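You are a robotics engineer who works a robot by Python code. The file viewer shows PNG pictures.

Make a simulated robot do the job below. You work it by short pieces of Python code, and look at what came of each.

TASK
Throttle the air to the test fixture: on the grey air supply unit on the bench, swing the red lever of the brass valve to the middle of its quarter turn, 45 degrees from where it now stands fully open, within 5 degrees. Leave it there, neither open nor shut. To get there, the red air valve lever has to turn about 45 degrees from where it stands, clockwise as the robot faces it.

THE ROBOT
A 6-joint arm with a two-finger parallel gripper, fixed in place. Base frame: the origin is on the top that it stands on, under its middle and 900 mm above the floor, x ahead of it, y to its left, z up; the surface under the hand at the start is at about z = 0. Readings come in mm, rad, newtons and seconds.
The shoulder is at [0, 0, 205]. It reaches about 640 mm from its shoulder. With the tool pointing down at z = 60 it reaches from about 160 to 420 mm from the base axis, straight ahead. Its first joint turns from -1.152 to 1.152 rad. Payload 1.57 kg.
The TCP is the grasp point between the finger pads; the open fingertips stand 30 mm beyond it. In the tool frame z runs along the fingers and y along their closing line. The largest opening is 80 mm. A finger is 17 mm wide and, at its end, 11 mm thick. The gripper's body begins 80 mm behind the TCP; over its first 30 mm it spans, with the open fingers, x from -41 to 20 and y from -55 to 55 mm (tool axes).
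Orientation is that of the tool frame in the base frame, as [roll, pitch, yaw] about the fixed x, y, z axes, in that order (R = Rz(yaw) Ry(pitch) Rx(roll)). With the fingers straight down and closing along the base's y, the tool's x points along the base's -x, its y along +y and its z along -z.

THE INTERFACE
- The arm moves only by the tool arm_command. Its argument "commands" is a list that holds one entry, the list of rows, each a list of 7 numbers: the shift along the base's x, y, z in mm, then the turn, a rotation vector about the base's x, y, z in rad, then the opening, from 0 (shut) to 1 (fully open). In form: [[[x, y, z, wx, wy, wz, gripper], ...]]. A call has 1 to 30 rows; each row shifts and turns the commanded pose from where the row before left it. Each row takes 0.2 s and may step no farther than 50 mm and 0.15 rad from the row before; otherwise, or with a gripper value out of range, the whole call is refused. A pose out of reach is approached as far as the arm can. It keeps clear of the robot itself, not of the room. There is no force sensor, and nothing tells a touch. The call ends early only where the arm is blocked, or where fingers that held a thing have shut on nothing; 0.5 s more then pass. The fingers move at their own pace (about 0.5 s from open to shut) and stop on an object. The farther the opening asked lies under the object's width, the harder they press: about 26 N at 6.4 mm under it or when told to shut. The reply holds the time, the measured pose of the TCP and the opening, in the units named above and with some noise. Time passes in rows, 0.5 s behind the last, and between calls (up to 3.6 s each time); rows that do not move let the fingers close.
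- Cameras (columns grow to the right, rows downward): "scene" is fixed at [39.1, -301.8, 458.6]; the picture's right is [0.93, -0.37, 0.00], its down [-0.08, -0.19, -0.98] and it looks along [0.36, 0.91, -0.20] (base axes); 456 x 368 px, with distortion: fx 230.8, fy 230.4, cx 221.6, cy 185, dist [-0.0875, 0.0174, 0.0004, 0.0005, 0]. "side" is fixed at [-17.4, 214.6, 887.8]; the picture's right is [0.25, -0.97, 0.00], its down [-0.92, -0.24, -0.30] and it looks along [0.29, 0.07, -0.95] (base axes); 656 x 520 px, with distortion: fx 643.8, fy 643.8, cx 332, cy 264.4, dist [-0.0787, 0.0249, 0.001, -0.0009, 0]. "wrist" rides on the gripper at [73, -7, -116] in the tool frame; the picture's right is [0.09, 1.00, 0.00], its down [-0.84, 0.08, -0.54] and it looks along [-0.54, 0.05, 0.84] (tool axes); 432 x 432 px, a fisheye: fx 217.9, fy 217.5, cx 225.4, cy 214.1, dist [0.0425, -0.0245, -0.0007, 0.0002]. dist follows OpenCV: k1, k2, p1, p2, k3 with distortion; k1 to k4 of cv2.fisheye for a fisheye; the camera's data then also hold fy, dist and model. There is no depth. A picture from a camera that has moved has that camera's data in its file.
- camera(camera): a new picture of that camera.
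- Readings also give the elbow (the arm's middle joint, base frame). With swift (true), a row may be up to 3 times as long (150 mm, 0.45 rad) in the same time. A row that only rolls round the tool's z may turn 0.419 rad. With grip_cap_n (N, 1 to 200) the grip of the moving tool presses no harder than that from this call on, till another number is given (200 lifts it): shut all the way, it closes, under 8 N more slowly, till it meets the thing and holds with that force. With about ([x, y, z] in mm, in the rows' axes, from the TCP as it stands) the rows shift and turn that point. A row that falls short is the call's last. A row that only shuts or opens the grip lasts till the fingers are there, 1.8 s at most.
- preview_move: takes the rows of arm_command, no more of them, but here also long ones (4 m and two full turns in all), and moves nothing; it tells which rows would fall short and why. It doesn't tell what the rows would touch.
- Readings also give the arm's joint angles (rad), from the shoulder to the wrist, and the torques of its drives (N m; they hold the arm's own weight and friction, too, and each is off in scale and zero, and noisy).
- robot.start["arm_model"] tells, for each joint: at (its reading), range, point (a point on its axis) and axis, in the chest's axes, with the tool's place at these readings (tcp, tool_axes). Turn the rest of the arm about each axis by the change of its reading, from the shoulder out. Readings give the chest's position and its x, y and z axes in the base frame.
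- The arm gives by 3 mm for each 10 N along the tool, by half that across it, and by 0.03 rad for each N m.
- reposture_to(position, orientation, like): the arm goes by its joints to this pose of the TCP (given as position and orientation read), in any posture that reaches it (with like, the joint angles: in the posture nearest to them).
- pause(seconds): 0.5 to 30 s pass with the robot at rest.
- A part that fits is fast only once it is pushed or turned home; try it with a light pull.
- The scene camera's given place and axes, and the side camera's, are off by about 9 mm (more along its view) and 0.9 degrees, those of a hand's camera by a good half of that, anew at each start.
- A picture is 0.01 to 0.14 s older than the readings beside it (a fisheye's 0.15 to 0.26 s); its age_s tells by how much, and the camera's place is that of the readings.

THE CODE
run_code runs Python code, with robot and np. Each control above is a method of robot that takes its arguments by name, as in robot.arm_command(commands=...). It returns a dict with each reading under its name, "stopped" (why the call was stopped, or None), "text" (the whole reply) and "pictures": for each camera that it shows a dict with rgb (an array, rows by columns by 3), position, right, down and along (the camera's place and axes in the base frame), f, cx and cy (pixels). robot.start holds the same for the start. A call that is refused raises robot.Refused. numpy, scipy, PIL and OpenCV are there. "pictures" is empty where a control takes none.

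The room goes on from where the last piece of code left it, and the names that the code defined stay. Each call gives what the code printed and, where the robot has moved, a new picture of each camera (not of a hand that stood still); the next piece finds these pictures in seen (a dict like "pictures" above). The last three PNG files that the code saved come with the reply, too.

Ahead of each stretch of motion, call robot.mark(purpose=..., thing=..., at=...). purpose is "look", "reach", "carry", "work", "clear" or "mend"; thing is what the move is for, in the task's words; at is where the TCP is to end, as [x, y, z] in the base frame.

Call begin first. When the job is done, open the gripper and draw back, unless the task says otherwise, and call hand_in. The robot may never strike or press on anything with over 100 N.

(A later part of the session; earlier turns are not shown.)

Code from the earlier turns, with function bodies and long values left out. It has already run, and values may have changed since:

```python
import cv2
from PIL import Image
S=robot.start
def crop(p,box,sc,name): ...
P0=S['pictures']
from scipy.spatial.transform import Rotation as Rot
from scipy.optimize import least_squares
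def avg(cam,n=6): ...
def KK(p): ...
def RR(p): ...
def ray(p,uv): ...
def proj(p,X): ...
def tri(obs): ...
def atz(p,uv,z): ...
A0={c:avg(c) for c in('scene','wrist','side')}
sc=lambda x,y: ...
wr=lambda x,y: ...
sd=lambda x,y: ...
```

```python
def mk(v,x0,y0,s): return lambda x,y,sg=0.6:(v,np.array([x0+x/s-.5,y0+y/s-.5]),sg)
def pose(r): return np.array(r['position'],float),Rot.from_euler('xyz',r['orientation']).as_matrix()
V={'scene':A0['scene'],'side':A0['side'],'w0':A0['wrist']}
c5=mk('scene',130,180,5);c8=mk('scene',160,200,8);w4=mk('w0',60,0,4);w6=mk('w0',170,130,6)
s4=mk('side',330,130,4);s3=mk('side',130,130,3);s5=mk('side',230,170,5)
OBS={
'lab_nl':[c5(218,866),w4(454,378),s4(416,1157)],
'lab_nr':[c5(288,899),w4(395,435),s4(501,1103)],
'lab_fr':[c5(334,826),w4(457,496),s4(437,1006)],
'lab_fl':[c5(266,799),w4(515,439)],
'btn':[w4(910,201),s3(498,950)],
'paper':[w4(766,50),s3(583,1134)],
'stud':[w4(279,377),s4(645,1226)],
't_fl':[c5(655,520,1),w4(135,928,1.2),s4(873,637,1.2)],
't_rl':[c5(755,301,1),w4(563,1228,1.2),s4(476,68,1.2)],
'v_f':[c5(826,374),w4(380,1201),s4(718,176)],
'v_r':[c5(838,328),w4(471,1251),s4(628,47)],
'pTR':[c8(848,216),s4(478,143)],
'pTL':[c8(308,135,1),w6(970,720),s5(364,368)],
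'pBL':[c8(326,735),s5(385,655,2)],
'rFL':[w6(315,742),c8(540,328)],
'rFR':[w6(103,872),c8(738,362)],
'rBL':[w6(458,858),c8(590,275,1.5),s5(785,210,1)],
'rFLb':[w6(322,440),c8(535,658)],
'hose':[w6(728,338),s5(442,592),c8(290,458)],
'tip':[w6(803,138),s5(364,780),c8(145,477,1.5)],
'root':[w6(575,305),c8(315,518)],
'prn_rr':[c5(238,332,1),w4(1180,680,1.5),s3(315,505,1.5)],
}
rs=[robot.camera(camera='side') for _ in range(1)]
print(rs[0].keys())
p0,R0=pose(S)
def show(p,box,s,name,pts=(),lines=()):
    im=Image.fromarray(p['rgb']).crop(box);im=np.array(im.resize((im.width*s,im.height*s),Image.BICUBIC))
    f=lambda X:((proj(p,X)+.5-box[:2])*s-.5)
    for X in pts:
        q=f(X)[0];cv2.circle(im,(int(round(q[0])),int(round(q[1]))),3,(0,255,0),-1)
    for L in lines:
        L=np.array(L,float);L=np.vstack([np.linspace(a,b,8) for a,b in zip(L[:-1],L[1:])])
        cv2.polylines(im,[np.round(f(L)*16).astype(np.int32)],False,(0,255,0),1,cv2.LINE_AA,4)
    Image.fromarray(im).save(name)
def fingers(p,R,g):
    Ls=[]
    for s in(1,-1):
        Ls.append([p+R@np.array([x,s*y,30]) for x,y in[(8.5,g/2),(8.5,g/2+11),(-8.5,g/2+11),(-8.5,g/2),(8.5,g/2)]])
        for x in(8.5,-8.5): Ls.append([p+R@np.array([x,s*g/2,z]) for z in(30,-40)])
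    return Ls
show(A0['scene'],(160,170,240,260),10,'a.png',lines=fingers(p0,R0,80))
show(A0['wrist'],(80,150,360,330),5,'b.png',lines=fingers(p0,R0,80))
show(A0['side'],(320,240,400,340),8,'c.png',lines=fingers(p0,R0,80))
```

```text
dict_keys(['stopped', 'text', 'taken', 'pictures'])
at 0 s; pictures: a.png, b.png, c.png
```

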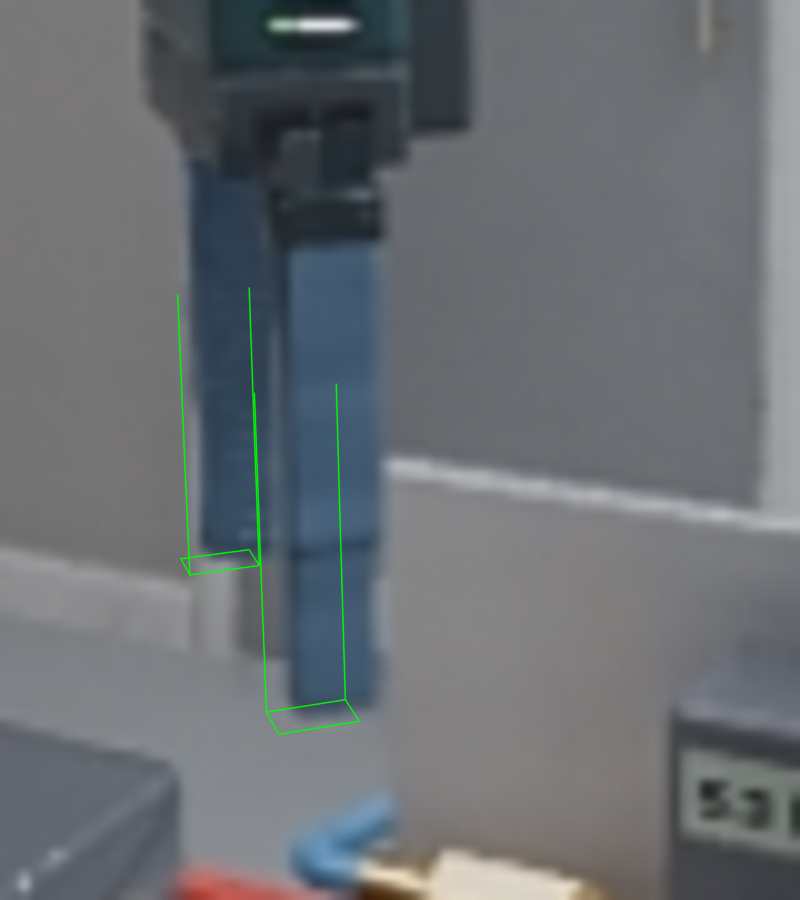

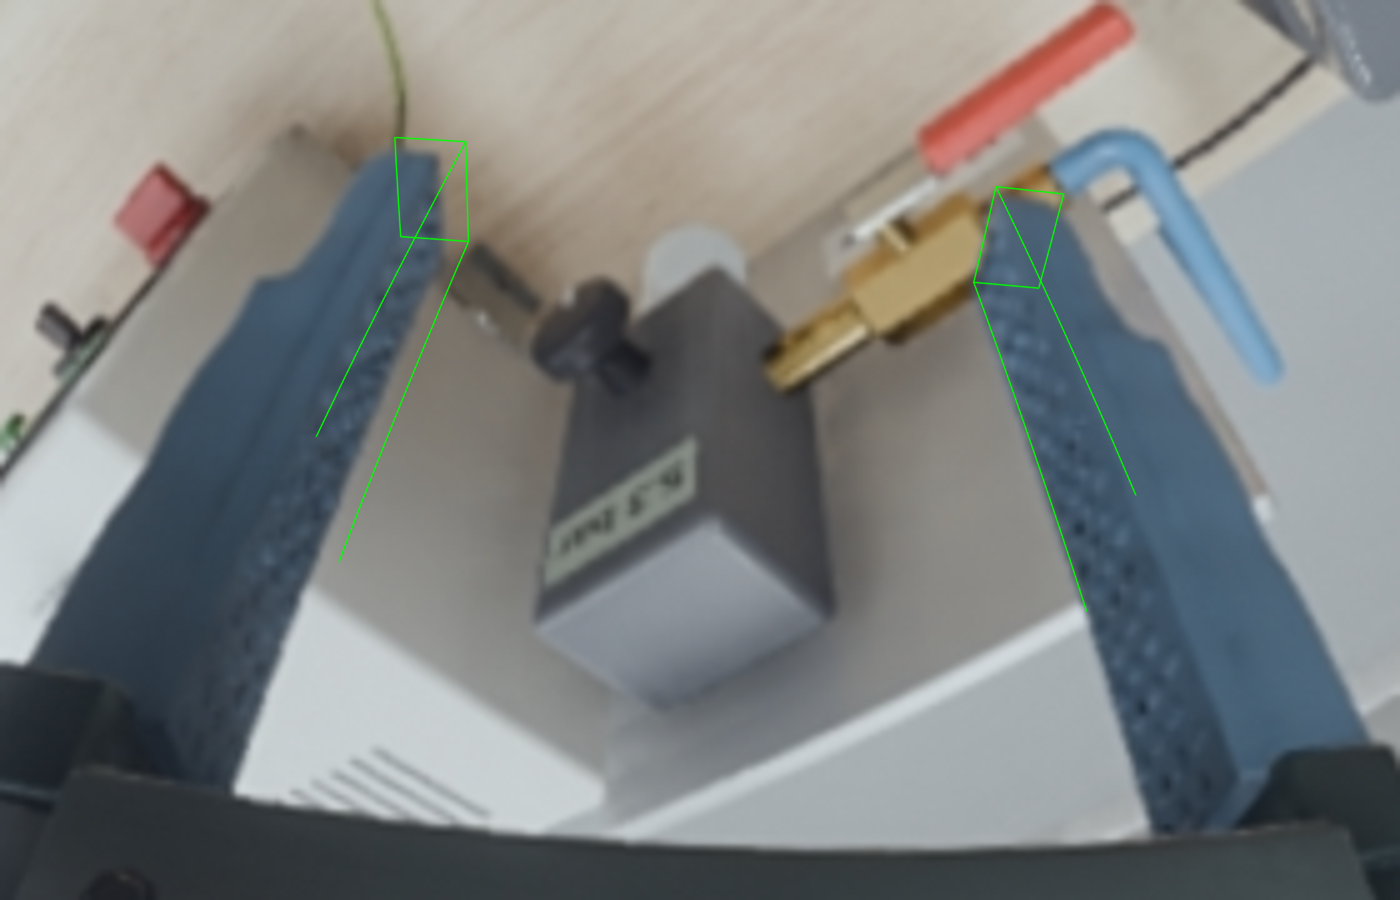

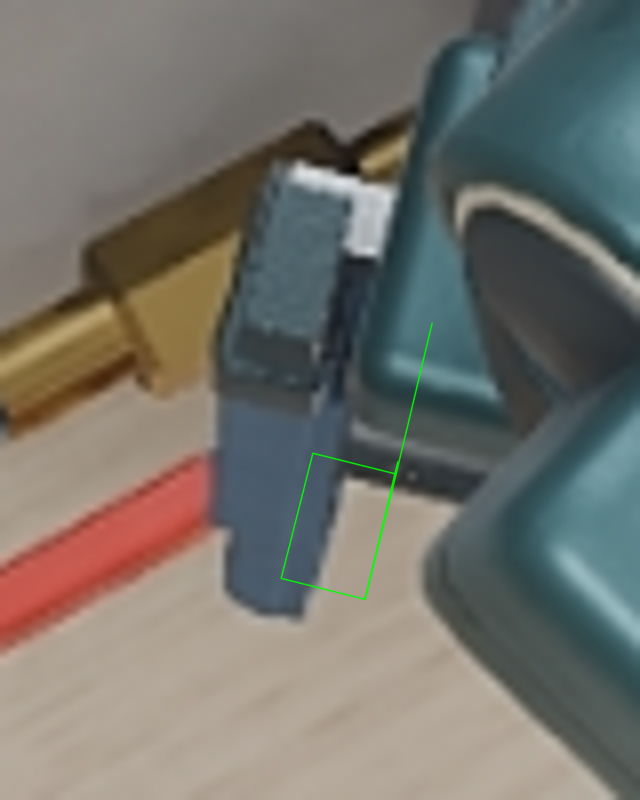

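```python
cf=mk('scene',160,170,10);wf=mk('w0',80,150,5);sf=mk('side',320,240,8)
# nominal hand-eye from the start reading
Hn_R=R0.T@RR(P0['wrist']).T; Hn_t=R0.T@(P0['wrist']['position']-p0)
print(Hn_t,Hn_R.T, A0['wrist']['position'])
TP={'w0':(p0,R0)}
FIX=[('w0',[8.5,-40,30],wf(437,153)),('w0',[-8.5,-40,30],wf(444,252,1)),('w0',[8.5,40,30],wf(992,198)),('w0',[-8.5,40,30],wf(977,292,1)),
('w0',[0,-48,30],cf(335,711)),('w0',[0,40,30],cf(237,553)),('w0',[8.5,40,30],sf(303,620))]
Z0=['pBL']
def corr(x):
    out={}
    for k,p in V.items():
        q=dict(p)
        if k.startswith('w'):
            d=x[12:18];Rt=TP[k][1];dt=Rt@d[:3];dr=Rt@d[3:]
            i=WK.index(k);e=x[18+6*i:24+6*i];dt=dt+e[:3];dr=dr+e[3:]
        else:
            d=x[0:6] if k.startswith('scene') else x[6:12];dt=d[:3];dr=d[3:]
        M=Rot.from_rotvec(dr).as_matrix();q['position']=p['position']+dt
        for a in('right','down','along'):q[a]=M@p[a]
        out[k]=q
    return out
def extra(X):
    r=[X['pBL'][2]/1.,(X['stud'][2]-5)/3,(X['pTL'][2]-X['pTR'][2])/.3,*((X['pTL']-X['pBL'])[:2]/.3),*((X['rFL']-X['rFLb'])[:2]/.5),
       (X['rFL'][2]-X['rFR'][2])/.3,(X['rFL'][2]-X['rBL'][2])/.3,(X['t_fl'][2]-X['t_rl'][2])/.5,(X['v_f'][2]-X['v_r'][2])/.3,
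       (X['tip'][2]-X['root'][2])/.3,(X['hose'][2]-X['root'][2])/1]
    r+=[(X['lab_nl'][2]-X[k][2])/.3 for k in('lab_nr','lab_fr','lab_fl')]
    return r
def BA(verbose=True):
    global WK
    WK=[k for k in V if k.startswith('w')];nc=18+6*len(WK)
    names=list(OBS);X0=np.array([tri([(V[v],uv) for v,uv,_ in OBS[k]])[0] for k in names])
    sg=np.r_[[6]*3,[.01]*3,[6]*3,[.01]*3,[3.5]*3,[.006]*3,([.5]*3+[.002]*3)*len(WK)]
    def f(x):
        C=corr(x);X=dict(zip(names,x[nc:].reshape(-1,3)));r=list(x[:nc]/sg)
        for v in V:
            L=[(X[k],uv,s) for k in names for vv,uv,s in OBS[k] if vv==v]+[(TP[t][0]+TP[t][1]@np.array(q),uv,s) for t,q,(vv,uv,s) in FIX if vv==v]
            if L: r+=list(((proj(C[v],[l[0] for l in L])-[l[1] for l in L])/np.array([l[2] for l in L])[:,None]).ravel())
        return np.r_[r,extra(X)]
    s=least_squares(f,np.r_[np.zeros(nc),X0.ravel()],x_scale=np.r_[sg,np.ones(X0.size)*3],loss='soft_l1',f_scale=1.5)
    C=corr(s.x);X=dict(zip(names,s.x[nc:].reshape(-1,3)))
    cov=np.linalg.inv(s.jac.T@s.jac);sd_=np.sqrt(np.diag(cov))[nc:].reshape(-1,3)
    print('cost',s.cost);print(s.x[:nc].reshape(-1,6))
    if verbose:
        for i,k in enumerate(names): print(k,X[k].round(1),sd_[i].round(1),[(v,(proj(C[v],X[k])[0]-uv).round(1).tolist()) for v,uv,_ in OBS[k]])
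        for t,q,(v,uv,_) in FIX: print(v,q,(proj(C[v],TP[t][0]+TP[t][1]@np.array(q))[0]-uv).round(1))
    return C,X,s.x
C,X,xb=BA()
for a,b in(('pTL','pTR'),('tip','root'),('rFL','rFR')):
    d=X[a]-X[b];print(a,b,np.linalg.norm(d),np.degrees(np.arctan2(d[1],d[0])))
```

```text
[  74.496   -6.405 -117.331] [[ 0.092  0.996  0.002]
 [-0.838  0.078 -0.541]
 [-0.538  0.048  0.841]] [ 68.9 171.8 394.7]
cost 20.51726842194365
[[ 0.441 12.153 -9.057  0.    -0.001  0.004]
 [-0.43  -3.453 -6.453 -0.008 -0.01   0.01 ]
 [-0.51   2.488  6.128 -0.001 -0.003  0.004]
 [ 0.01   0.046 -0.082  0.    -0.    -0.   ]]
lab_nl [83.1 91.5 21.4] [1.2 1.3 2.3] [('scene', [0.0, 0.2]), ('w0', [-0.4, -0.3]), ('side', [-0.3, -0.3])]
lab_nr [107.1  67.5  21.4] [1.2 1.3 2.3] [('scene', [0.3, -0.1]), ('w0', [-0.0, -0.4]), ('side', [0.0, -0.1])]
lab_fr [133.2  94.7  21.4] [1.2 1.2 2.3] [('scene', [-0.0, -0.1]), ('w0', [0.1, -0.2]), ('side', [0.2, -0.1])]
lab_fl [108.7 118.3  21.4] [1.3 1.3 2.3] [('scene', [-0.2, 0.1]), ('w0', [0.0, 0.1])]
btn [  1.8 254.   67.6] [1.3 1.3 4.8] [('w0', [-0.0, -0.0]), ('side', [-0.0, -0.0])]
paper [-59.9 201.7  33.5] [1.8 1.3 5.2] [('w0', [-0.3, -0.1]), ('side', [-0.2, -0.1])]
stud [81.9  9.4  5.7] [1.4 1.7 2.8] [('w0', [0.3, 0.0]), ('side', [0.2, 0.0])]
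t_fl [235.7  20.5 193.4] [1.7 1.7 1.9] [('scene', [-0.4, 1.0]), ('w0', [0.1, -0.1]), ('side', [-0.1, -0.6])]
t_rl [379.8 163.5 193.3] [2.6 1.8 2. ] [('scene', [-0.3, -0.1]), ('w0', [1.4, 1.9]), ('side', [1.0, 0.7])]
v_f [365.   87.6 193.2] [2.  1.4 1.7] [('scene', [-0.1, -0.3]), ('w0', [-0.0, -0.9]), ('side', [0.1, -0.3])]
v_r [399.9 121.7 193.2] [2.2 1.4 1.7] [('scene', [0.0, -0.1]), ('w0', [-0.2, 0.2]), ('side', [-0.2, 0.0])]
pTR [332.4 162.6 236.7] [1.7 1.2 1.3] [('scene', [-0.1, 0.1]), ('side', [0.0, -0.1])]
pTL [200.7 294.9 236.7] [1.  1.  1.3] [('scene', [0.3, -0.1]), ('w0', [0.4, -0.2]), ('side', [0.4, -0.1])]
pBL [200.7 294.9  -0.5] [1. 1. 1.] [('scene', [-0.0, -0.7]), ('side', [1.8, -0.5])]
rFL [240.9 186.3 205.2] [1.3 0.9 1.3] [('w0', [0.2, -0.2]), ('scene', [-0.0, 0.1])]
rFR [284.5 144.  205.2] [1.8 1.1 1.3] [('w0', [-0.1, 0.4]), ('scene', [-0.4, 0.2])]
rBL [272.5 218.1 205.2] [1.5 1.  1.3] [('w0', [-0.2, 0.1]), ('scene', [0.2, -0.2]), ('side', [-0.6, 0.2])]
rFLb [240.8 186.4  90.7] [1.3 0.9 2.3] [('w0', [-0.2, 0.1]), ('scene', [0.3, 0.1])]
hose [186.5 275.7 125.1] [1.2 1.1 2. ] [('w0', [0.1, 0.6]), ('side', [-0.1, 0.7]), ('scene', [0.5, 0.4])]
tip [137.  281.6 125. ] [1.  1.1 2. ] [('w0', [-0.1, 0.3]), ('side', [-0.2, 0.3]), ('scene', [0.4, 0.2])]
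root [181.8 238.2 125. ] [1.3 1.2 2. ] [('w0', [-0.1, 0.3]), ('scene', [-0.6, -0.0])]
prn_rr [150.2 371.2 119.9] [1.9 2.7 4. ] [('scene', [-0.4, 0.3]), ('w0', [0.2, 0.4]), ('side', [0.2, -0.1])]
w0 [8.5, -40, 30] [ 0.8 -0.1]
w0 [-8.5, -40, 30] [0.3 0.5]
w0 [8.5, 40, 30] [-0.3 -0.4]
w0 [-8.5, 40, 30] [-1.8  0.5]
scene [0, -48, 30] [ 0.1 -0.4]
scene [0, 40, 30] [0.4 0.1]
side [8.5, 40, 30] [-0.1  0.1]
pTL pTR 186.67926776784842 134.8392946083743
tip root 62.35116278758817 135.92456247605656
rFL rFR 60.677357269036044 135.87019159867143
at 0 s; pictures: none, as the robot has not moved
```

```python
psi=np.radians(135);u=np.array([np.cos(psi),np.sin(psi),0]);zz=np.array([0,0,1.]);n=np.cross(zz,u)
B=np.array([u,n,zz]);print(B)
toP=lambda X:np.array(X)@B.T; toB=lambda q:np.array(q,float)@B
for k in X: print(k,toP(X[k]).round(1))
for nm,o,z in[('stem',w6(535,402),125),('stem at lever',w6(522,385),125),('bar top inner end',w6(487,402),132),('bar top at red',w6(582,340),132),
  ('hex top R front',w6(482,470),138),('hex top R back',w6(512,522),138),('hex top L front',w6(622,372),138),('hose bend',w6(815,300),125),('hose back',w6(985,565),125),
  ('hose bend',s5(358,628),125),('hose back',s5(115,252),125),('hex L back',s5(503,510),138),('hex R back',s5(652,427),138),('hex L front',s5(548,598),138),('knob',w6(155,515),125)]:
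    print(nm,toP(atz(C[o[0]],o[1],z)).round(1))
def box(U,N,Z,T=lambda q:q):
    c=lambda i,j,k:toB(T(np.array([U[i],N[j],Z[k]],float)))
    return [[c(0,j,k),c(1,j,k)] for j in(0,1) for k in(0,1)]+[[c(i,0,0),c(i,1,0),c(i,1,1),c(i,0,1),c(i,0,0)] for i in(0,1)]
L=box((39.5,103),(-301,-292),(117,133))
show(C['scene'],(170,240,240,285),16,'a.png',lines=L)
show(C['w0'],(235,140,325,230),12,'b.png',lines=L)
show(C['side'],(285,250,375,340),12,'c.png',lines=L)
```

```text
[[-0.707  0.707  0.   ]
 [-0.707 -0.707  0.   ]
 [ 0.     0.     1.   ]]
lab_nl [   5.9 -123.5   21.4]
lab_nr [ -28.1 -123.5   21.4]
lab_fr [ -27.2 -161.1   21.4]
lab_fl [   6.7 -160.5   21.4]
btn [ 178.4 -180.9   67.6]
paper [ 185.  -100.3   33.5]
stud [-51.2 -64.6   5.7]
t_fl [-152.2 -181.1  193.4]
t_rl [-152.9 -384.2  193.3]
v_f [-196.2 -320.1  193.2]
v_r [-196.7 -368.8  193.2]
pTR [-120.1 -350.   236.7]
pTL [  66.6 -350.5  236.7]
pBL [  66.6 -350.5   -0.5]
rFL [ -38.6 -302.   205.2]
rFR [ -99.3 -303.   205.2]
rBL [ -38.5 -346.9  205.2]
rFLb [ -38.5 -302.1   90.7]
hose [  63.  -326.8  125.1]
tip [ 102.2 -296.   125. ]
root [  39.9 -297.   125. ]
prn_rr [ 156.3 -368.6  119.9]
stem [  18.9 -311.   125. ]
stem at lever [  19.2 -305.4  125. ]
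bar top inner end [  12.  -300.4  132. ]
bar top at red [  37.5 -301.3  132. ]
hex top R front [   2.2 -310.6  138. ]
hex top R back [  -0.8 -326.5  138. ]
hex top L front [  40.8 -310.3  138. ]
hose bend [  84.9 -330.8  125. ]
hose back [  86.6 -430.   125. ]
hose bend [  84.7 -329.8  125. ]
hose back [  90.  -446.2  125. ]
hex L back [  41.2 -334.8  138. ]
hex R back [  -0.9 -335.   138. ]
hex L front [  42.9 -310.3  138. ]
knob [ -69.7 -277.1  125. ]
at 0 s; pictures: a.png, b.png, c.png
```

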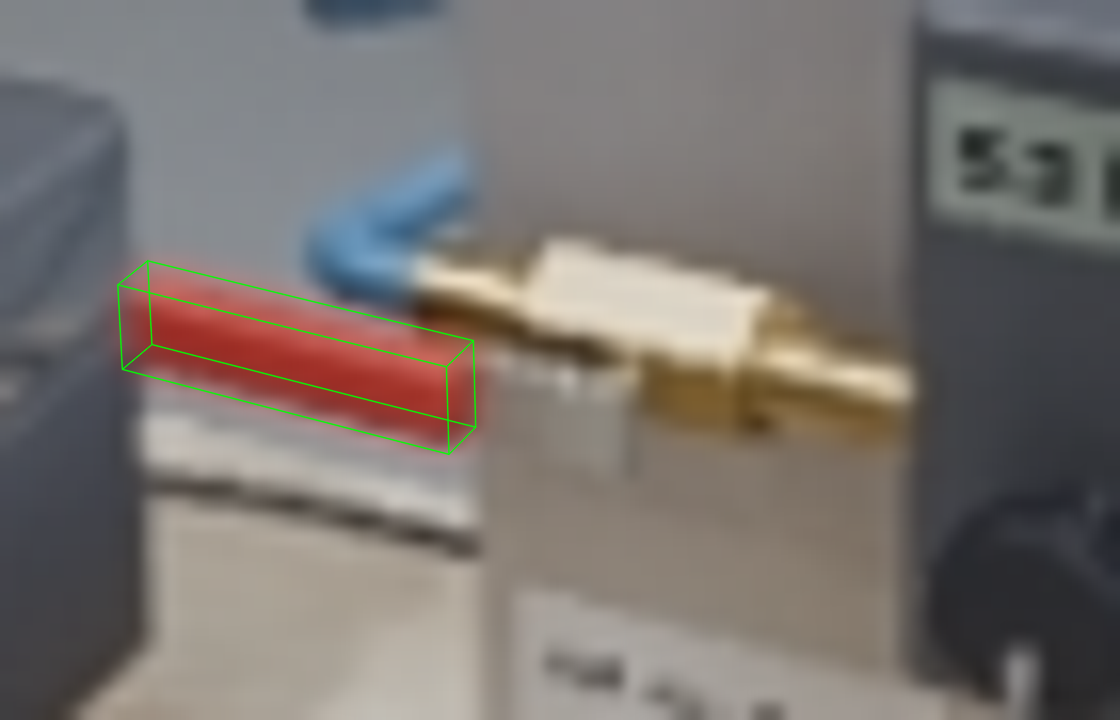

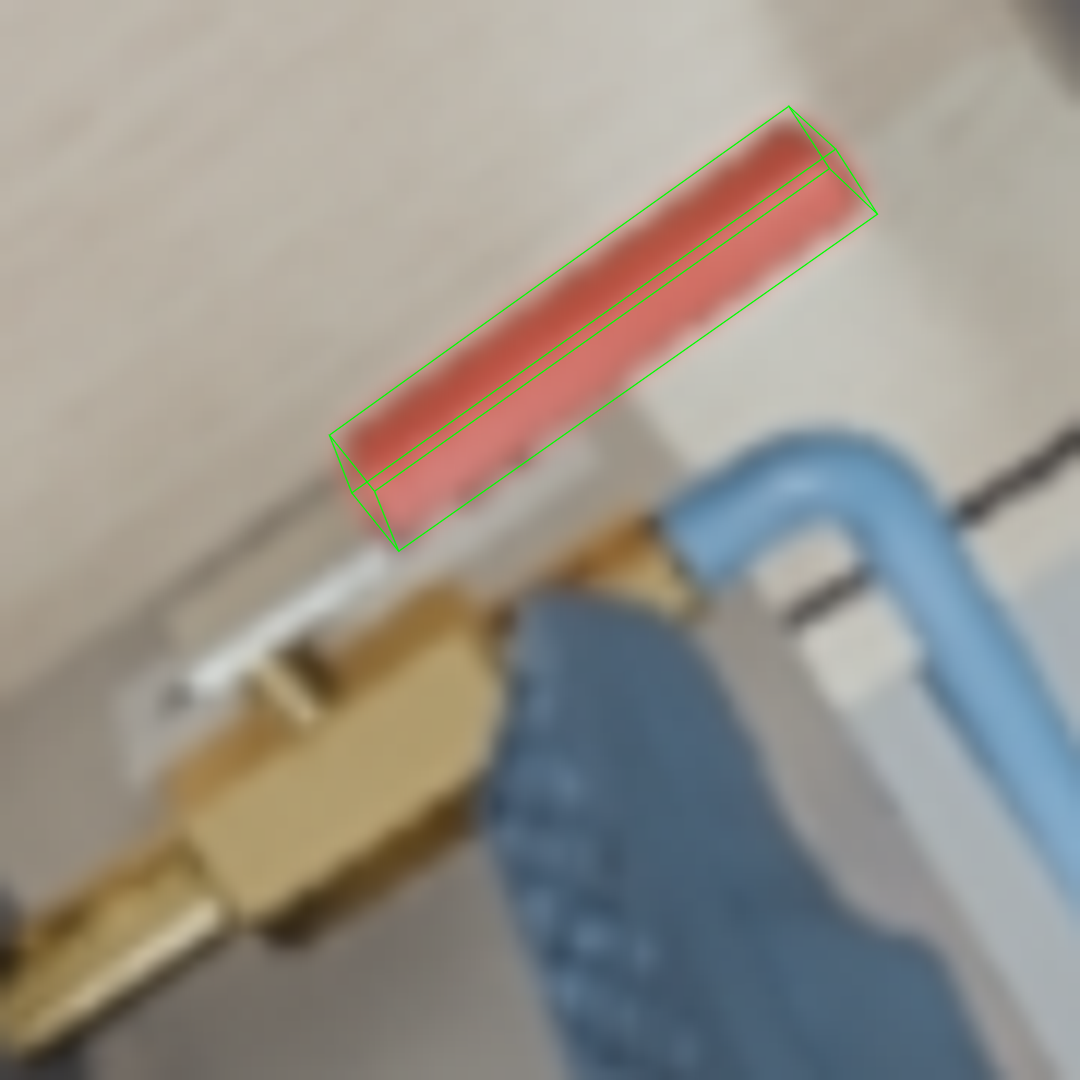

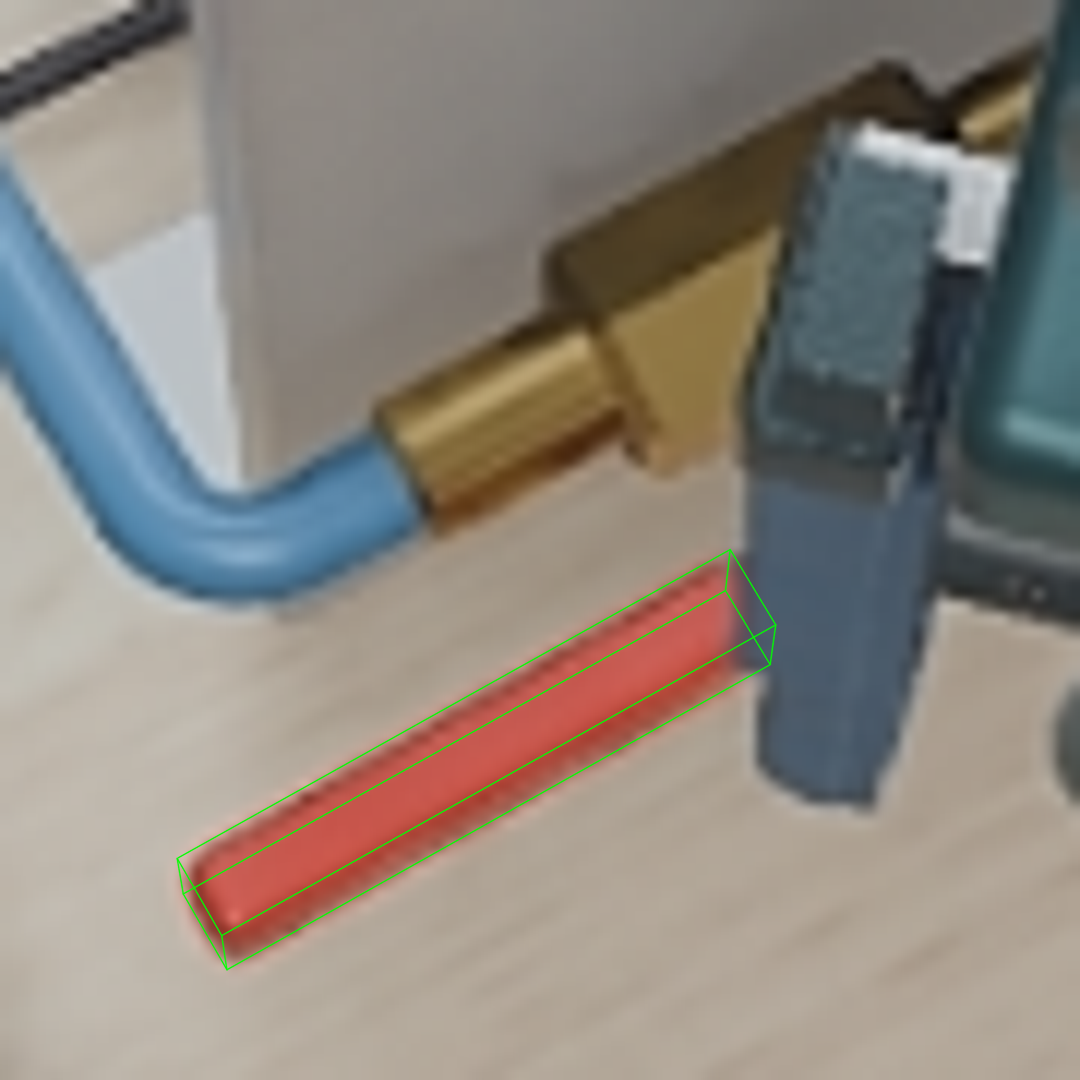

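```python
AM=S['arm_model'];q0=np.array(AM['at']);rng=np.array(AM['range']);CH=np.array([0,0,205.])
def fk(q):
    R=np.eye(3);t=np.zeros(3);pts=[];axs=[]
    for i in range(7):
        a=np.array(AM['axis'][i]);p=np.array(AM['point'][i]);pts.append(R@p+t+CH);axs.append(R@a)
        if i==2: continue
        Ri=Rot.from_rotvec(a/np.linalg.norm(a)*(q[i]-q0[i])).as_matrix()
        t=R@(p-Ri@p)+t;R=R@Ri
    return R@np.array(AM['tcp'])+t+CH,R@np.array(AM['tool_axes']).T,pts,axs
idx=[0,1,3,4,5,6]
def ik(p,R,qi=q0):
    def f(x):
        q=np.zeros(7);q[idx]=x;a,b,_,_=fk(q);return np.r_[a-p,200*Rot.from_matrix(b@R.T).as_rotvec()]
    s=least_squares(f,np.array(qi)[idx]);q=np.zeros(7);q[idx]=s.x;return q,np.sqrt(2*s.cost)
PIV=np.array([20.5,-296.5,125.])
def grasp(th,r,beta,a,D,piv=None):
    piv=PIV if piv is None else piv
    th,beta,a=np.radians([th,beta,a])
    l=np.cos(th)*u+np.sin(th)*zz;t=-np.sin(th)*u+np.cos(th)*zz
    w=np.cos(a)*(np.sin(beta)*n+np.cos(beta)*t)+np.sin(a)*l
    z=-w;y=-(np.cos(beta)*n-np.sin(beta)*t);x=np.cross(y,z)
    return toB(piv)+r*l+w*(30-D),np.c_[x,y,z]
OB={'panel':((-120,67),(-358,-350),(0,237)),'reg':((-100,-38),(-350,-302),(90,206)),'knob':((-86,-53),(-302,-272),(108,142)),
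'tester':((-450,-152),(-385,-178),(0,194)),'key':((-235,-190),(-250,-215),(190,275)),'printer':((154,290),(-372,-195),(0,122)),'hose':((40,92),(-334,-320),(118,132))}
def grid(xs,ys,zs,k=6): return np.array(np.meshgrid(np.linspace(*xs,k),np.linspace(*ys,k),np.linspace(*zs,k))).reshape(3,-1).T
def hand(g):
    H=[grid((-41,20),(-55,55),(-110,-80),8),grid((55,100),(-27,15),(-145,-100)),grid((-45,45),(-45,45),(-180,-110))]
    for s in(1,-1): H+=[grid((-8.5,8.5),(s*g/2,s*(g/2+11)),(0,30)),grid((-9,9),(s*g/2,s*(g/2+18)),(-80,0))]
    return np.vstack(H)
def bd(P,b):
    b=np.array(b,float);return np.linalg.norm(np.maximum(0,np.maximum(b[:,0]-P,P-b[:,1])),axis=1)
def clear(p,R,g,q):
    P=toP(hand(g)@R.T+p);_,_,pts,axs=fk(q)
    W=toP(np.vstack([[pts[5]+axs[5]*s for s in(-25,0,25,50)],np.linspace(pts[4],pts[5]+40*axs[5],6)]))
    return {k:round(min(bd(P,b).min(),bd(W,b).min()-42)) for k,b in OB.items()}
for r in(50,60,70):
  for beta in(10,20,30):
    for a in np.arange(0,-40,-1.):
        p,R=grasp(0,r,beta,a,14);q,e=ik(p,R)
        if q[0]>-1.085:break
    print('r',r,'beta',beta,'a',a,q.round(2),clear(p,R,24,q))
    for da in(0,15,30):
        p2,R2=grasp(45,r,beta,a+da,14);q2,e=ik(p2,R2,q);print('     da',da,q2.round(2),round(e,1),clear(p2,R2,24,q2))
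```

```text
r 50 beta 10 a -9.0 [-1.07  0.24  0.    1.81  0.13  0.89  1.77] {'panel': 15, 'reg': 54, 'knob': 96, 'tester': 163, 'key': 171, 'printer': 73, 'hose': 0}
     da 0 [-0.41  0.47  0.    1.62  0.96  1.4   0.9 ] 0.0 {'panel': 15, 'reg': 0, 'knob': 41, 'tester': 41, 'key': 11, 'printer': 86, 'hose': 16}
     da 15 [-0.57  0.31  0.    1.65  0.75  1.24  1.16] 0.0 {'panel': 16, 'reg': 5, 'knob': 68, 'tester': 94, 'key': 56, 'printer': 86, 'hose': 15}
     da 30 [-0.79  0.22  0.    1.65  0.45  1.13  1.5 ] 0.0 {'panel': 17, 'reg': 31, 'knob': 94, 'tester': 130, 'key': 114, 'printer': 86, 'hose': 15}
r 50 beta 20 a -12.0 [-1.07  0.1   0.    2.05  0.19  0.61  1.69] {'panel': 27, 'reg': 50, 'knob': 88, 'tester': 154, 'key': 155, 'printer': 72, 'hose': 0}
     da 0 [-0.33  0.4   0.    1.84  1.11  1.3   0.67] 0.0 {'panel': 27, 'reg': 0, 'knob': 35, 'tester': 26, 'key': 18, 'printer': 83, 'hose': 18}
     da 15 [-0.51  0.2   0.    1.87  0.91  1.08  0.98] 0.0 {'panel': 27, 'reg': 4, 'knob': 62, 'tester': 80, 'key': 53, 'printer': 83, 'hose': 17}
     da 30 [-0.76  0.09  0.    1.88  0.57  0.9   1.44] 0.0 {'panel': 26, 'reg': 28, 'knob': 88, 'tester': 123, 'key': 105, 'printer': 83, 'hose': 17}
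r 50 beta 30 a -14.0 [-1.08  0.    0.    2.25  0.29  0.33  1.55] {'panel': 26, 'reg': 49, 'knob': 83, 'tester': 144, 'key': 145, 'printer': 72, 'hose': 0}
     da 0 [-0.26  0.35  0.    2.04  1.29  1.23  0.4 ] 0.0 {'panel': 26, 'reg': 0, 'knob': 31, 'tester': 18, 'key': 24, 'printer': 81, 'hose': 20}
     da 15 [-0.45  0.12  0.    2.08  1.13  0.94  0.75] 0.0 {'panel': 27, 'reg': 8, 'knob': 58, 'tester': 71, 'key': 72, 'printer': 80, 'hose': 19}
     da 30 [-0.76 -0.03  0.    2.08  0.7   0.67  1.36] 0.0 {'panel': 26, 'reg': 30, 'knob': 85, 'tester': 119, 'key': 108, 'printer': 81, 'hose': 19}
r 60 beta 10 a -11.0 [-1.08  0.24  0.    1.8   0.17  0.89  1.75] {'panel': 14, 'reg': 60, 'knob': 100, 'tester': 168, 'key': 172, 'printer': 62, 'hose': 0}
     da 0 [-0.41  0.46  0.    1.62  0.98  1.42  0.9 ] 0.0 {'panel': 14, 'reg': 0, 'knob': 46, 'tester': 41, 'key': 14, 'printer': 83, 'hose': 23}
     da 15 [-0.57  0.31  0.    1.64  0.78  1.26  1.16] 0.0 {'panel': 16, 'reg': 10, 'knob': 73, 'tester': 96, 'key': 58, 'printer': 82, 'hose': 22}
     da 30 [-0.79  0.22  0.    1.64  0.49  1.15  1.5 ] 0.0 {'panel': 18, 'reg': 37, 'knob': 100, 'tester': 135, 'key': 116, 'printer': 82, 'hose': 22}
r 60 beta 20 a -14.0 [-1.08  0.11  0.    2.03  0.24  0.61  1.65] {'panel': 28, 'reg': 56, 'knob': 92, 'tester': 158, 'key': 156, 'printer': 62, 'hose': 0}
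     da 0 [-0.34  0.39  0.    1.84  1.14  1.32  0.67] 0.0 {'panel': 27, 'reg': 0, 'knob': 40, 'tester': 27, 'key': 21, 'printer': 81, 'hose': 25}
     da 15 [-0.51  0.2   0.    1.87  0.94  1.1   0.98] 0.0 {'panel': 27, 'reg': 8, 'knob': 67, 'tester': 81, 'key': 55, 'printer': 79, 'hose': 24}
     da 30 [-0.76  0.08  0.    1.86  0.6   0.93  1.43] 0.0 {'panel': 27, 'reg': 34, 'knob': 94, 'tester': 128, 'key': 106, 'printer': 79, 'hose': 24}
r 60 beta 30 a -16.0 [-1.08  0.02  0.    2.23  0.38  0.34  1.46] {'panel': 27, 'reg': 55, 'knob': 87, 'tester': 143, 'key': 147, 'printer': 61, 'hose': 0}
     da 0 [-0.27  0.35  0.    2.04  1.31  1.26  0.4 ] 0.0 {'panel': 26, 'reg': 0, 'knob': 37, 'tester': 20, 'key': 26, 'printer': 78, 'hose': 27}
     da 15 [-0.45  0.11  0.    2.08  1.15  0.97  0.74] 0.0 {'panel': 27, 'reg': 11, 'knob': 64, 'tester': 73, 'key': 74, 'printer': 77, 'hose': 26}
     da 30 [-0.76 -0.04  0.    2.07  0.74  0.7   1.34] 0.0 {'panel': 26, 'reg': 34, 'knob': 91, 'tester': 124, 'key': 110, 'printer': 77, 'hose': 25}
r 70 beta 10 a -14.0 [-1.07  0.25  0.    1.79  0.24  0.88  1.7 ] {'panel': 14, 'reg': 64, 'knob': 102, 'tester': 171, 'key': 169, 'printer': 52, 'hose': 0}
     da 0 [-0.41  0.47  0.    1.62  1.03  1.45  0.89] 0.0 {'panel': 14, 'reg': 0, 'knob': 50, 'tester': 38, 'key': 15, 'printer': 81, 'hose': 31}
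     da 15 [-0.56  0.31  0.    1.63  0.82  1.29  1.14] 0.0 {'panel': 16, 'reg': 15, 'knob': 77, 'tester': 94, 'key': 57, 'printer': 80, 'hose': 29}
     da 30 [-0.77  0.22  0.    1.62  0.54  1.18  1.47] 0.0 {'panel': 19, 'reg': 42, 'knob': 104, 'tester': 138, 'key': 113, 'printer': 79, 'hose': 29}
r 70 beta 20 a -16.0 [-1.08  0.12  0.    2.02  0.3   0.61  1.61] {'panel': 30, 'reg': 61, 'knob': 96, 'tester': 162, 'key': 158, 'printer': 51, 'hose': 0}
     da 0 [-0.34  0.39  0.    1.84  1.16  1.34  0.67] 0.0 {'panel': 27, 'reg': 0, 'knob': 46, 'tester': 28, 'key': 24, 'printer': 78, 'hose': 33}
     da 15 [-0.51  0.19  0.    1.86  0.97  1.13  0.97] 0.0 {'panel': 27, 'reg': 12, 'knob': 73, 'tester': 83, 'key': 57, 'printer': 77, 'hose': 31}
     da 30 [-0.76  0.07  0.    1.85  0.64  0.95  1.41] 0.0 {'panel': 28, 'reg': 39, 'knob': 100, 'tester': 133, 'key': 108, 'printer': 76, 'hose': 31}
r 70 beta 30 a -18.0 [-1.08  0.03  0.    2.21  0.48  0.35  1.38] {'panel': 32, 'reg': 61, 'knob': 91, 'tester': 143, 'key': 149, 'printer': 51, 'hose': 0}
     da 0 [-0.28  0.35  0.    2.05  1.33  1.28  0.4 ] 0.0 {'panel': 26, 'reg': 0, 'knob': 43, 'tester': 22, 'key': 29, 'printer': 76, 'hose': 35}
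     da 15 [-0.45  0.1   0.    2.07  1.18  1.    0.74] 0.0 {'panel': 26, 'reg': 14, 'knob': 69, 'tester': 74, 'key': 75, 'printer': 74, 'hose': 33}
     da 30 [-0.76 -0.05  0.    2.06  0.78  0.73  1.32] 0.0 {'panel': 27, 'reg': 39, 'knob': 96, 'tester': 127, 'key': 112, 'printer': 74, 'hose': 32}
at 0 s; pictures: none, as the robot has not moved
```

```python
def rows_from(poses,start):
    rows=[];p,R=start
    for p2,R2,g in poses:
        rows.append([*(p2-p),*Rot.from_matrix(R2@R.T).as_rotvec(),g]);p,R=p2,R2
    return [[float(v) for v in r] for r in rows]
ease=lambda s:s*s*(3-2*s)
def seg(a,b,N,g0,g1):
    rv=Rot.from_matrix(b[1]@a[1].T).as_rotvec()
    return [(a[0]+(b[0]-a[0])*ease(s),Rot.from_rotvec(rv*ease(s)).as_matrix()@a[1],g0+(g1-g0)*min(1,s*1.5)) for s in np.arange(1,N+1)/N]
cmd=(p0,R0)
pre=grasp(0,70,17,-16,-25);G=grasp(0,70,17,-16,20)
print(pre[0],G[0],ik(*pre),ik(*G))
ps=seg(cmd,pre,9,1,.28)
arc=[(*grasp(45*s,70,17,-16+28*s,20),0) for s in np.linspace(0,1,10)[1:]]
print(robot.preview_move(commands=[rows_from(ps+seg(pre,G,5,.28,.28)+arc,cmd)])['text'])
for p,R,g in ps+arc: q,e=ik(p,R);print(q.round(2),clear(p,R,max(g*80,12),q))
print(np.array(rows_from(ps,cmd)))
# finger outline in the tool frame
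for xy in[(1045,205),(1075,240),(1130,320),(1165,345),(1215,440),(375,158),(300,268),(255,285)]:
    o=wf(*xy);d=R0.T@ray(C['w0'],o[1]);c=R0.T@(C['w0']['position']-p0);print((c+d*(8.5-c[0])/d[0]).round(1))
```

```text
[145.454 252.    175.559] [145.626 269.714 134.193] (array([-1.037,  0.043,  0.   ,  1.9  ,  0.263,  0.86 ,  1.642]), np.float64(1.4393384860999545e-13)) (array([-1.073,  0.175,  0.   ,  1.959,  0.302,  0.669,  1.61 ]), np.float64(1.7210971388424735e-11))
every row is in reach
[-1.06  0.07  0.    1.31  0.01  1.74  1.09] {'panel': 81, 'reg': 100, 'knob': 129, 'tester': 149, 'key': 167, 'printer': 152, 'hose': 124}
[-1.05  0.06  0.    1.37  0.04  1.67  1.15] {'panel': 77, 'reg': 97, 'knob': 122, 'tester': 157, 'key': 164, 'printer': 145, 'hose': 115}
[-1.04  0.05  0.    1.45  0.08  1.56  1.23] {'panel': 70, 'reg': 94, 'knob': 114, 'tester': 167, 'key': 163, 'printer': 134, 'hose': 101}
[-1.03  0.04  0.    1.55  0.12  1.42  1.32] {'panel': 62, 'reg': 94, 'knob': 109, 'tester': 166, 'key': 166, 'printer': 121, 'hose': 85}
[-1.02  0.03  0.    1.65  0.16  1.27  1.42] {'panel': 57, 'reg': 94, 'knob': 109, 'tester': 160, 'key': 170, 'printer': 107, 'hose': 68}
[-1.02  0.03  0.    1.75  0.2   1.12  1.5 ] {'panel': 53, 'reg': 87, 'knob': 114, 'tester': 159, 'key': 173, 'printer': 93, 'hose': 51}
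[-1.03  0.03  0.    1.83  0.23  0.99  1.57] {'panel': 46, 'reg': 76, 'knob': 119, 'tester': 162, 'key': 168, 'printer': 79, 'hose': 36}
[-1.03  0.04  0.    1.88  0.25  0.9   1.62] {'panel': 41, 'reg': 69, 'knob': 119, 'tester': 164, 'key': 164, 'printer': 69, 'hose': 26}
[-1.04  0.04  0.    1.9   0.26  0.86  1.64] {'panel': 40, 'reg': 67, 'knob': 116, 'tester': 164, 'key': 162, 'printer': 66, 'hose': 22}
[-1.04  0.16  0.    1.95  0.35  0.7   1.58] {'panel': 24, 'reg': 57, 'knob': 96, 'tester': 159, 'key': 154, 'printer': 49, 'hose': 2}
[-1.01  0.15  0.    1.93  0.4   0.73  1.54] {'panel': 25, 'reg': 56, 'knob': 96, 'tester': 156, 'key': 148, 'printer': 49, 'hose': 1}
[-0.98  0.14  0.    1.92  0.44  0.76  1.51] {'panel': 26, 'reg': 54, 'knob': 96, 'tester': 153, 'key': 142, 'printer': 50, 'hose': 1}
[-0.94  0.13  0.    1.9   0.49  0.8   1.48] {'panel': 26, 'reg': 51, 'knob': 96, 'tester': 149, 'key': 136, 'printer': 51, 'hose': 1}
[-0.9   0.13  0.    1.88  0.53  0.83  1.45] {'panel': 27, 'reg': 47, 'knob': 96, 'tester': 146, 'key': 129, 'printer': 54, 'hose': 6}
[-0.86  0.13  0.    1.86  0.57  0.88  1.42] {'panel': 28, 'reg': 43, 'knob': 95, 'tester': 142, 'key': 122, 'printer': 58, 'hose': 11}
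[-0.82  0.13  0.    1.84  0.61  0.92  1.4 ] {'panel': 28, 'reg': 40, 'knob': 95, 'tester': 138, 'key': 115, 'printer': 63, 'hose': 16}
[-0.77  0.13  0.    1.82  0.64  0.97  1.37] {'panel': 28, 'reg': 36, 'knob': 94, 'tester': 134, 'key': 108, 'printer': 68, 'hose': 21}
[-0.73  0.14  0.    1.8   0.67  1.01  1.35] {'panel': 29, 'reg': 33, 'knob': 93, 'tester': 129, 'key': 100, 'printer': 73, 'hose': 25}
[[  0.07    2.514  -3.492   0.013   0.005  -0.025   0.88 ]
 [  0.189   6.737  -9.36    0.035   0.014  -0.067   0.76 ]
 [  0.273   9.753 -13.551   0.051   0.02   -0.097   0.64 ]
 [  0.324  11.563 -16.065   0.06    0.023  -0.115   0.52 ]
 [  0.341  12.166 -16.904   0.064   0.025  -0.121   0.4  ]
 [  0.324  11.563 -16.065   0.06    0.023  -0.115   0.28 ]
 [  0.273   9.753 -13.551   0.051   0.02   -0.097   0.28 ]
 [  0.189   6.737  -9.36    0.035   0.014  -0.067   0.28 ]
 [  0.07    2.514  -3.492   0.013   0.005  -0.025   0.28 ]]
[ 8.5 48.1 28.7]
[ 8.5 49.9 18.3]
[ 8.5 51.5 -2. ]
[ 8.5 54.5 -7.2]
[  8.5  54.2 -25.6]
[  8.5 -49.   26.8]
[  8.5 -49.3  -4.5]
[  8.5 -53.4  -9. ]
at 0 s; pictures: scene, wrist, side
```

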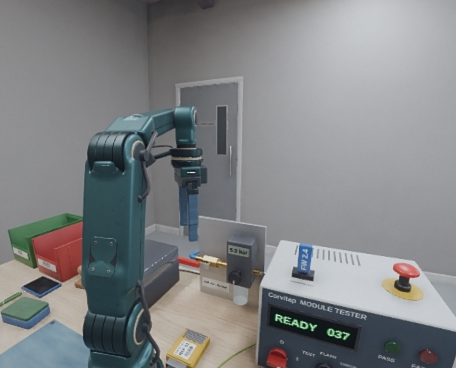

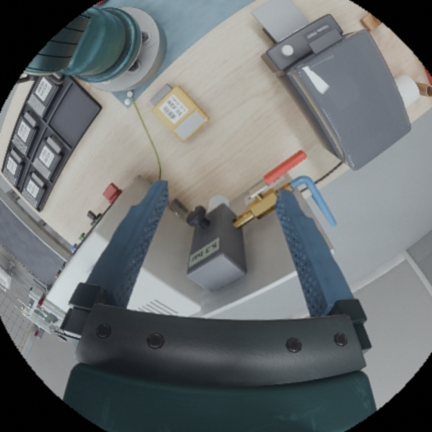

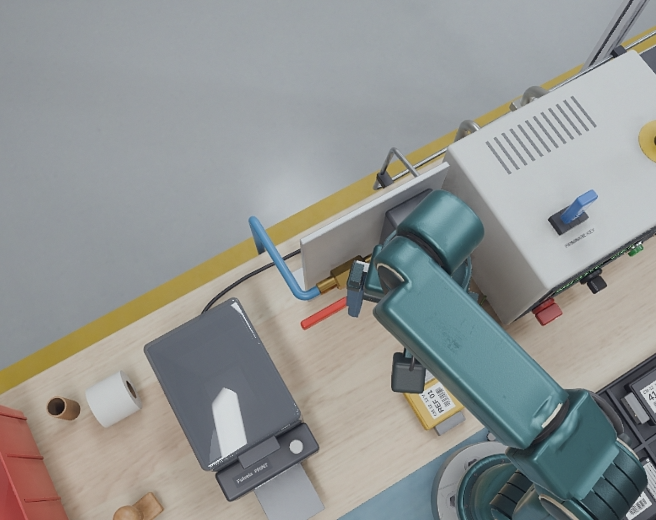

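```python
def go(ps,**kw):
    global cmd,last
    last=robot.arm_command(commands=[rows_from(ps,cmd)],**kw);cmd=ps[-1][:2]
    p,R=pose(last);print(last['text'],last['stopped']);print('err',p-cmd[0],Rot.from_matrix(R@cmd[1].T).as_rotvec())
    return last
robot.mark(purpose='reach',thing='red lever of the brass valve',at=pre[0].round(1).tolist())
r1=go(seg(cmd,pre,9,1,.27))
A1={c:avg(c) for c in('scene','wrist','side')}
crop(A1['scene'],(140,190,290,320),8,'a.png')
crop(A1['wrist'],(80,100,360,340),5,'b.png')
crop(A1['side'],(230,170,450,370),5,'c.png')
```

```text
clock: 2.2
position: [145.4, 253.3, 174.4]
orientation: [2.839, -0.272, 2.434]
finger_gap: 22.0
joint angles: [-1.037, 0.051, 0.0, 1.894, 0.267, 0.864, 1.644]
joint torques: [-0.4, -2.53, 0.06, -2.22, -0.28, -0.26, 0.03]
elbow: [18.3, 31.5, 431.8]
joints allow a turn about the tool's z of: [1.222, -4.538]
chest position: [0.9, -0.6, 204.2]
chest axes: [[1.0, 0.0, 0.0], [0.0, 1.0, 0.0], [0.0, 0.0, 1.0]] None
err [-0.054  1.3   -1.159] [-0.001  0.007 -0.004]
at 2 s; pictures: scene, wrist, side, a.png, b.png, c.png
```

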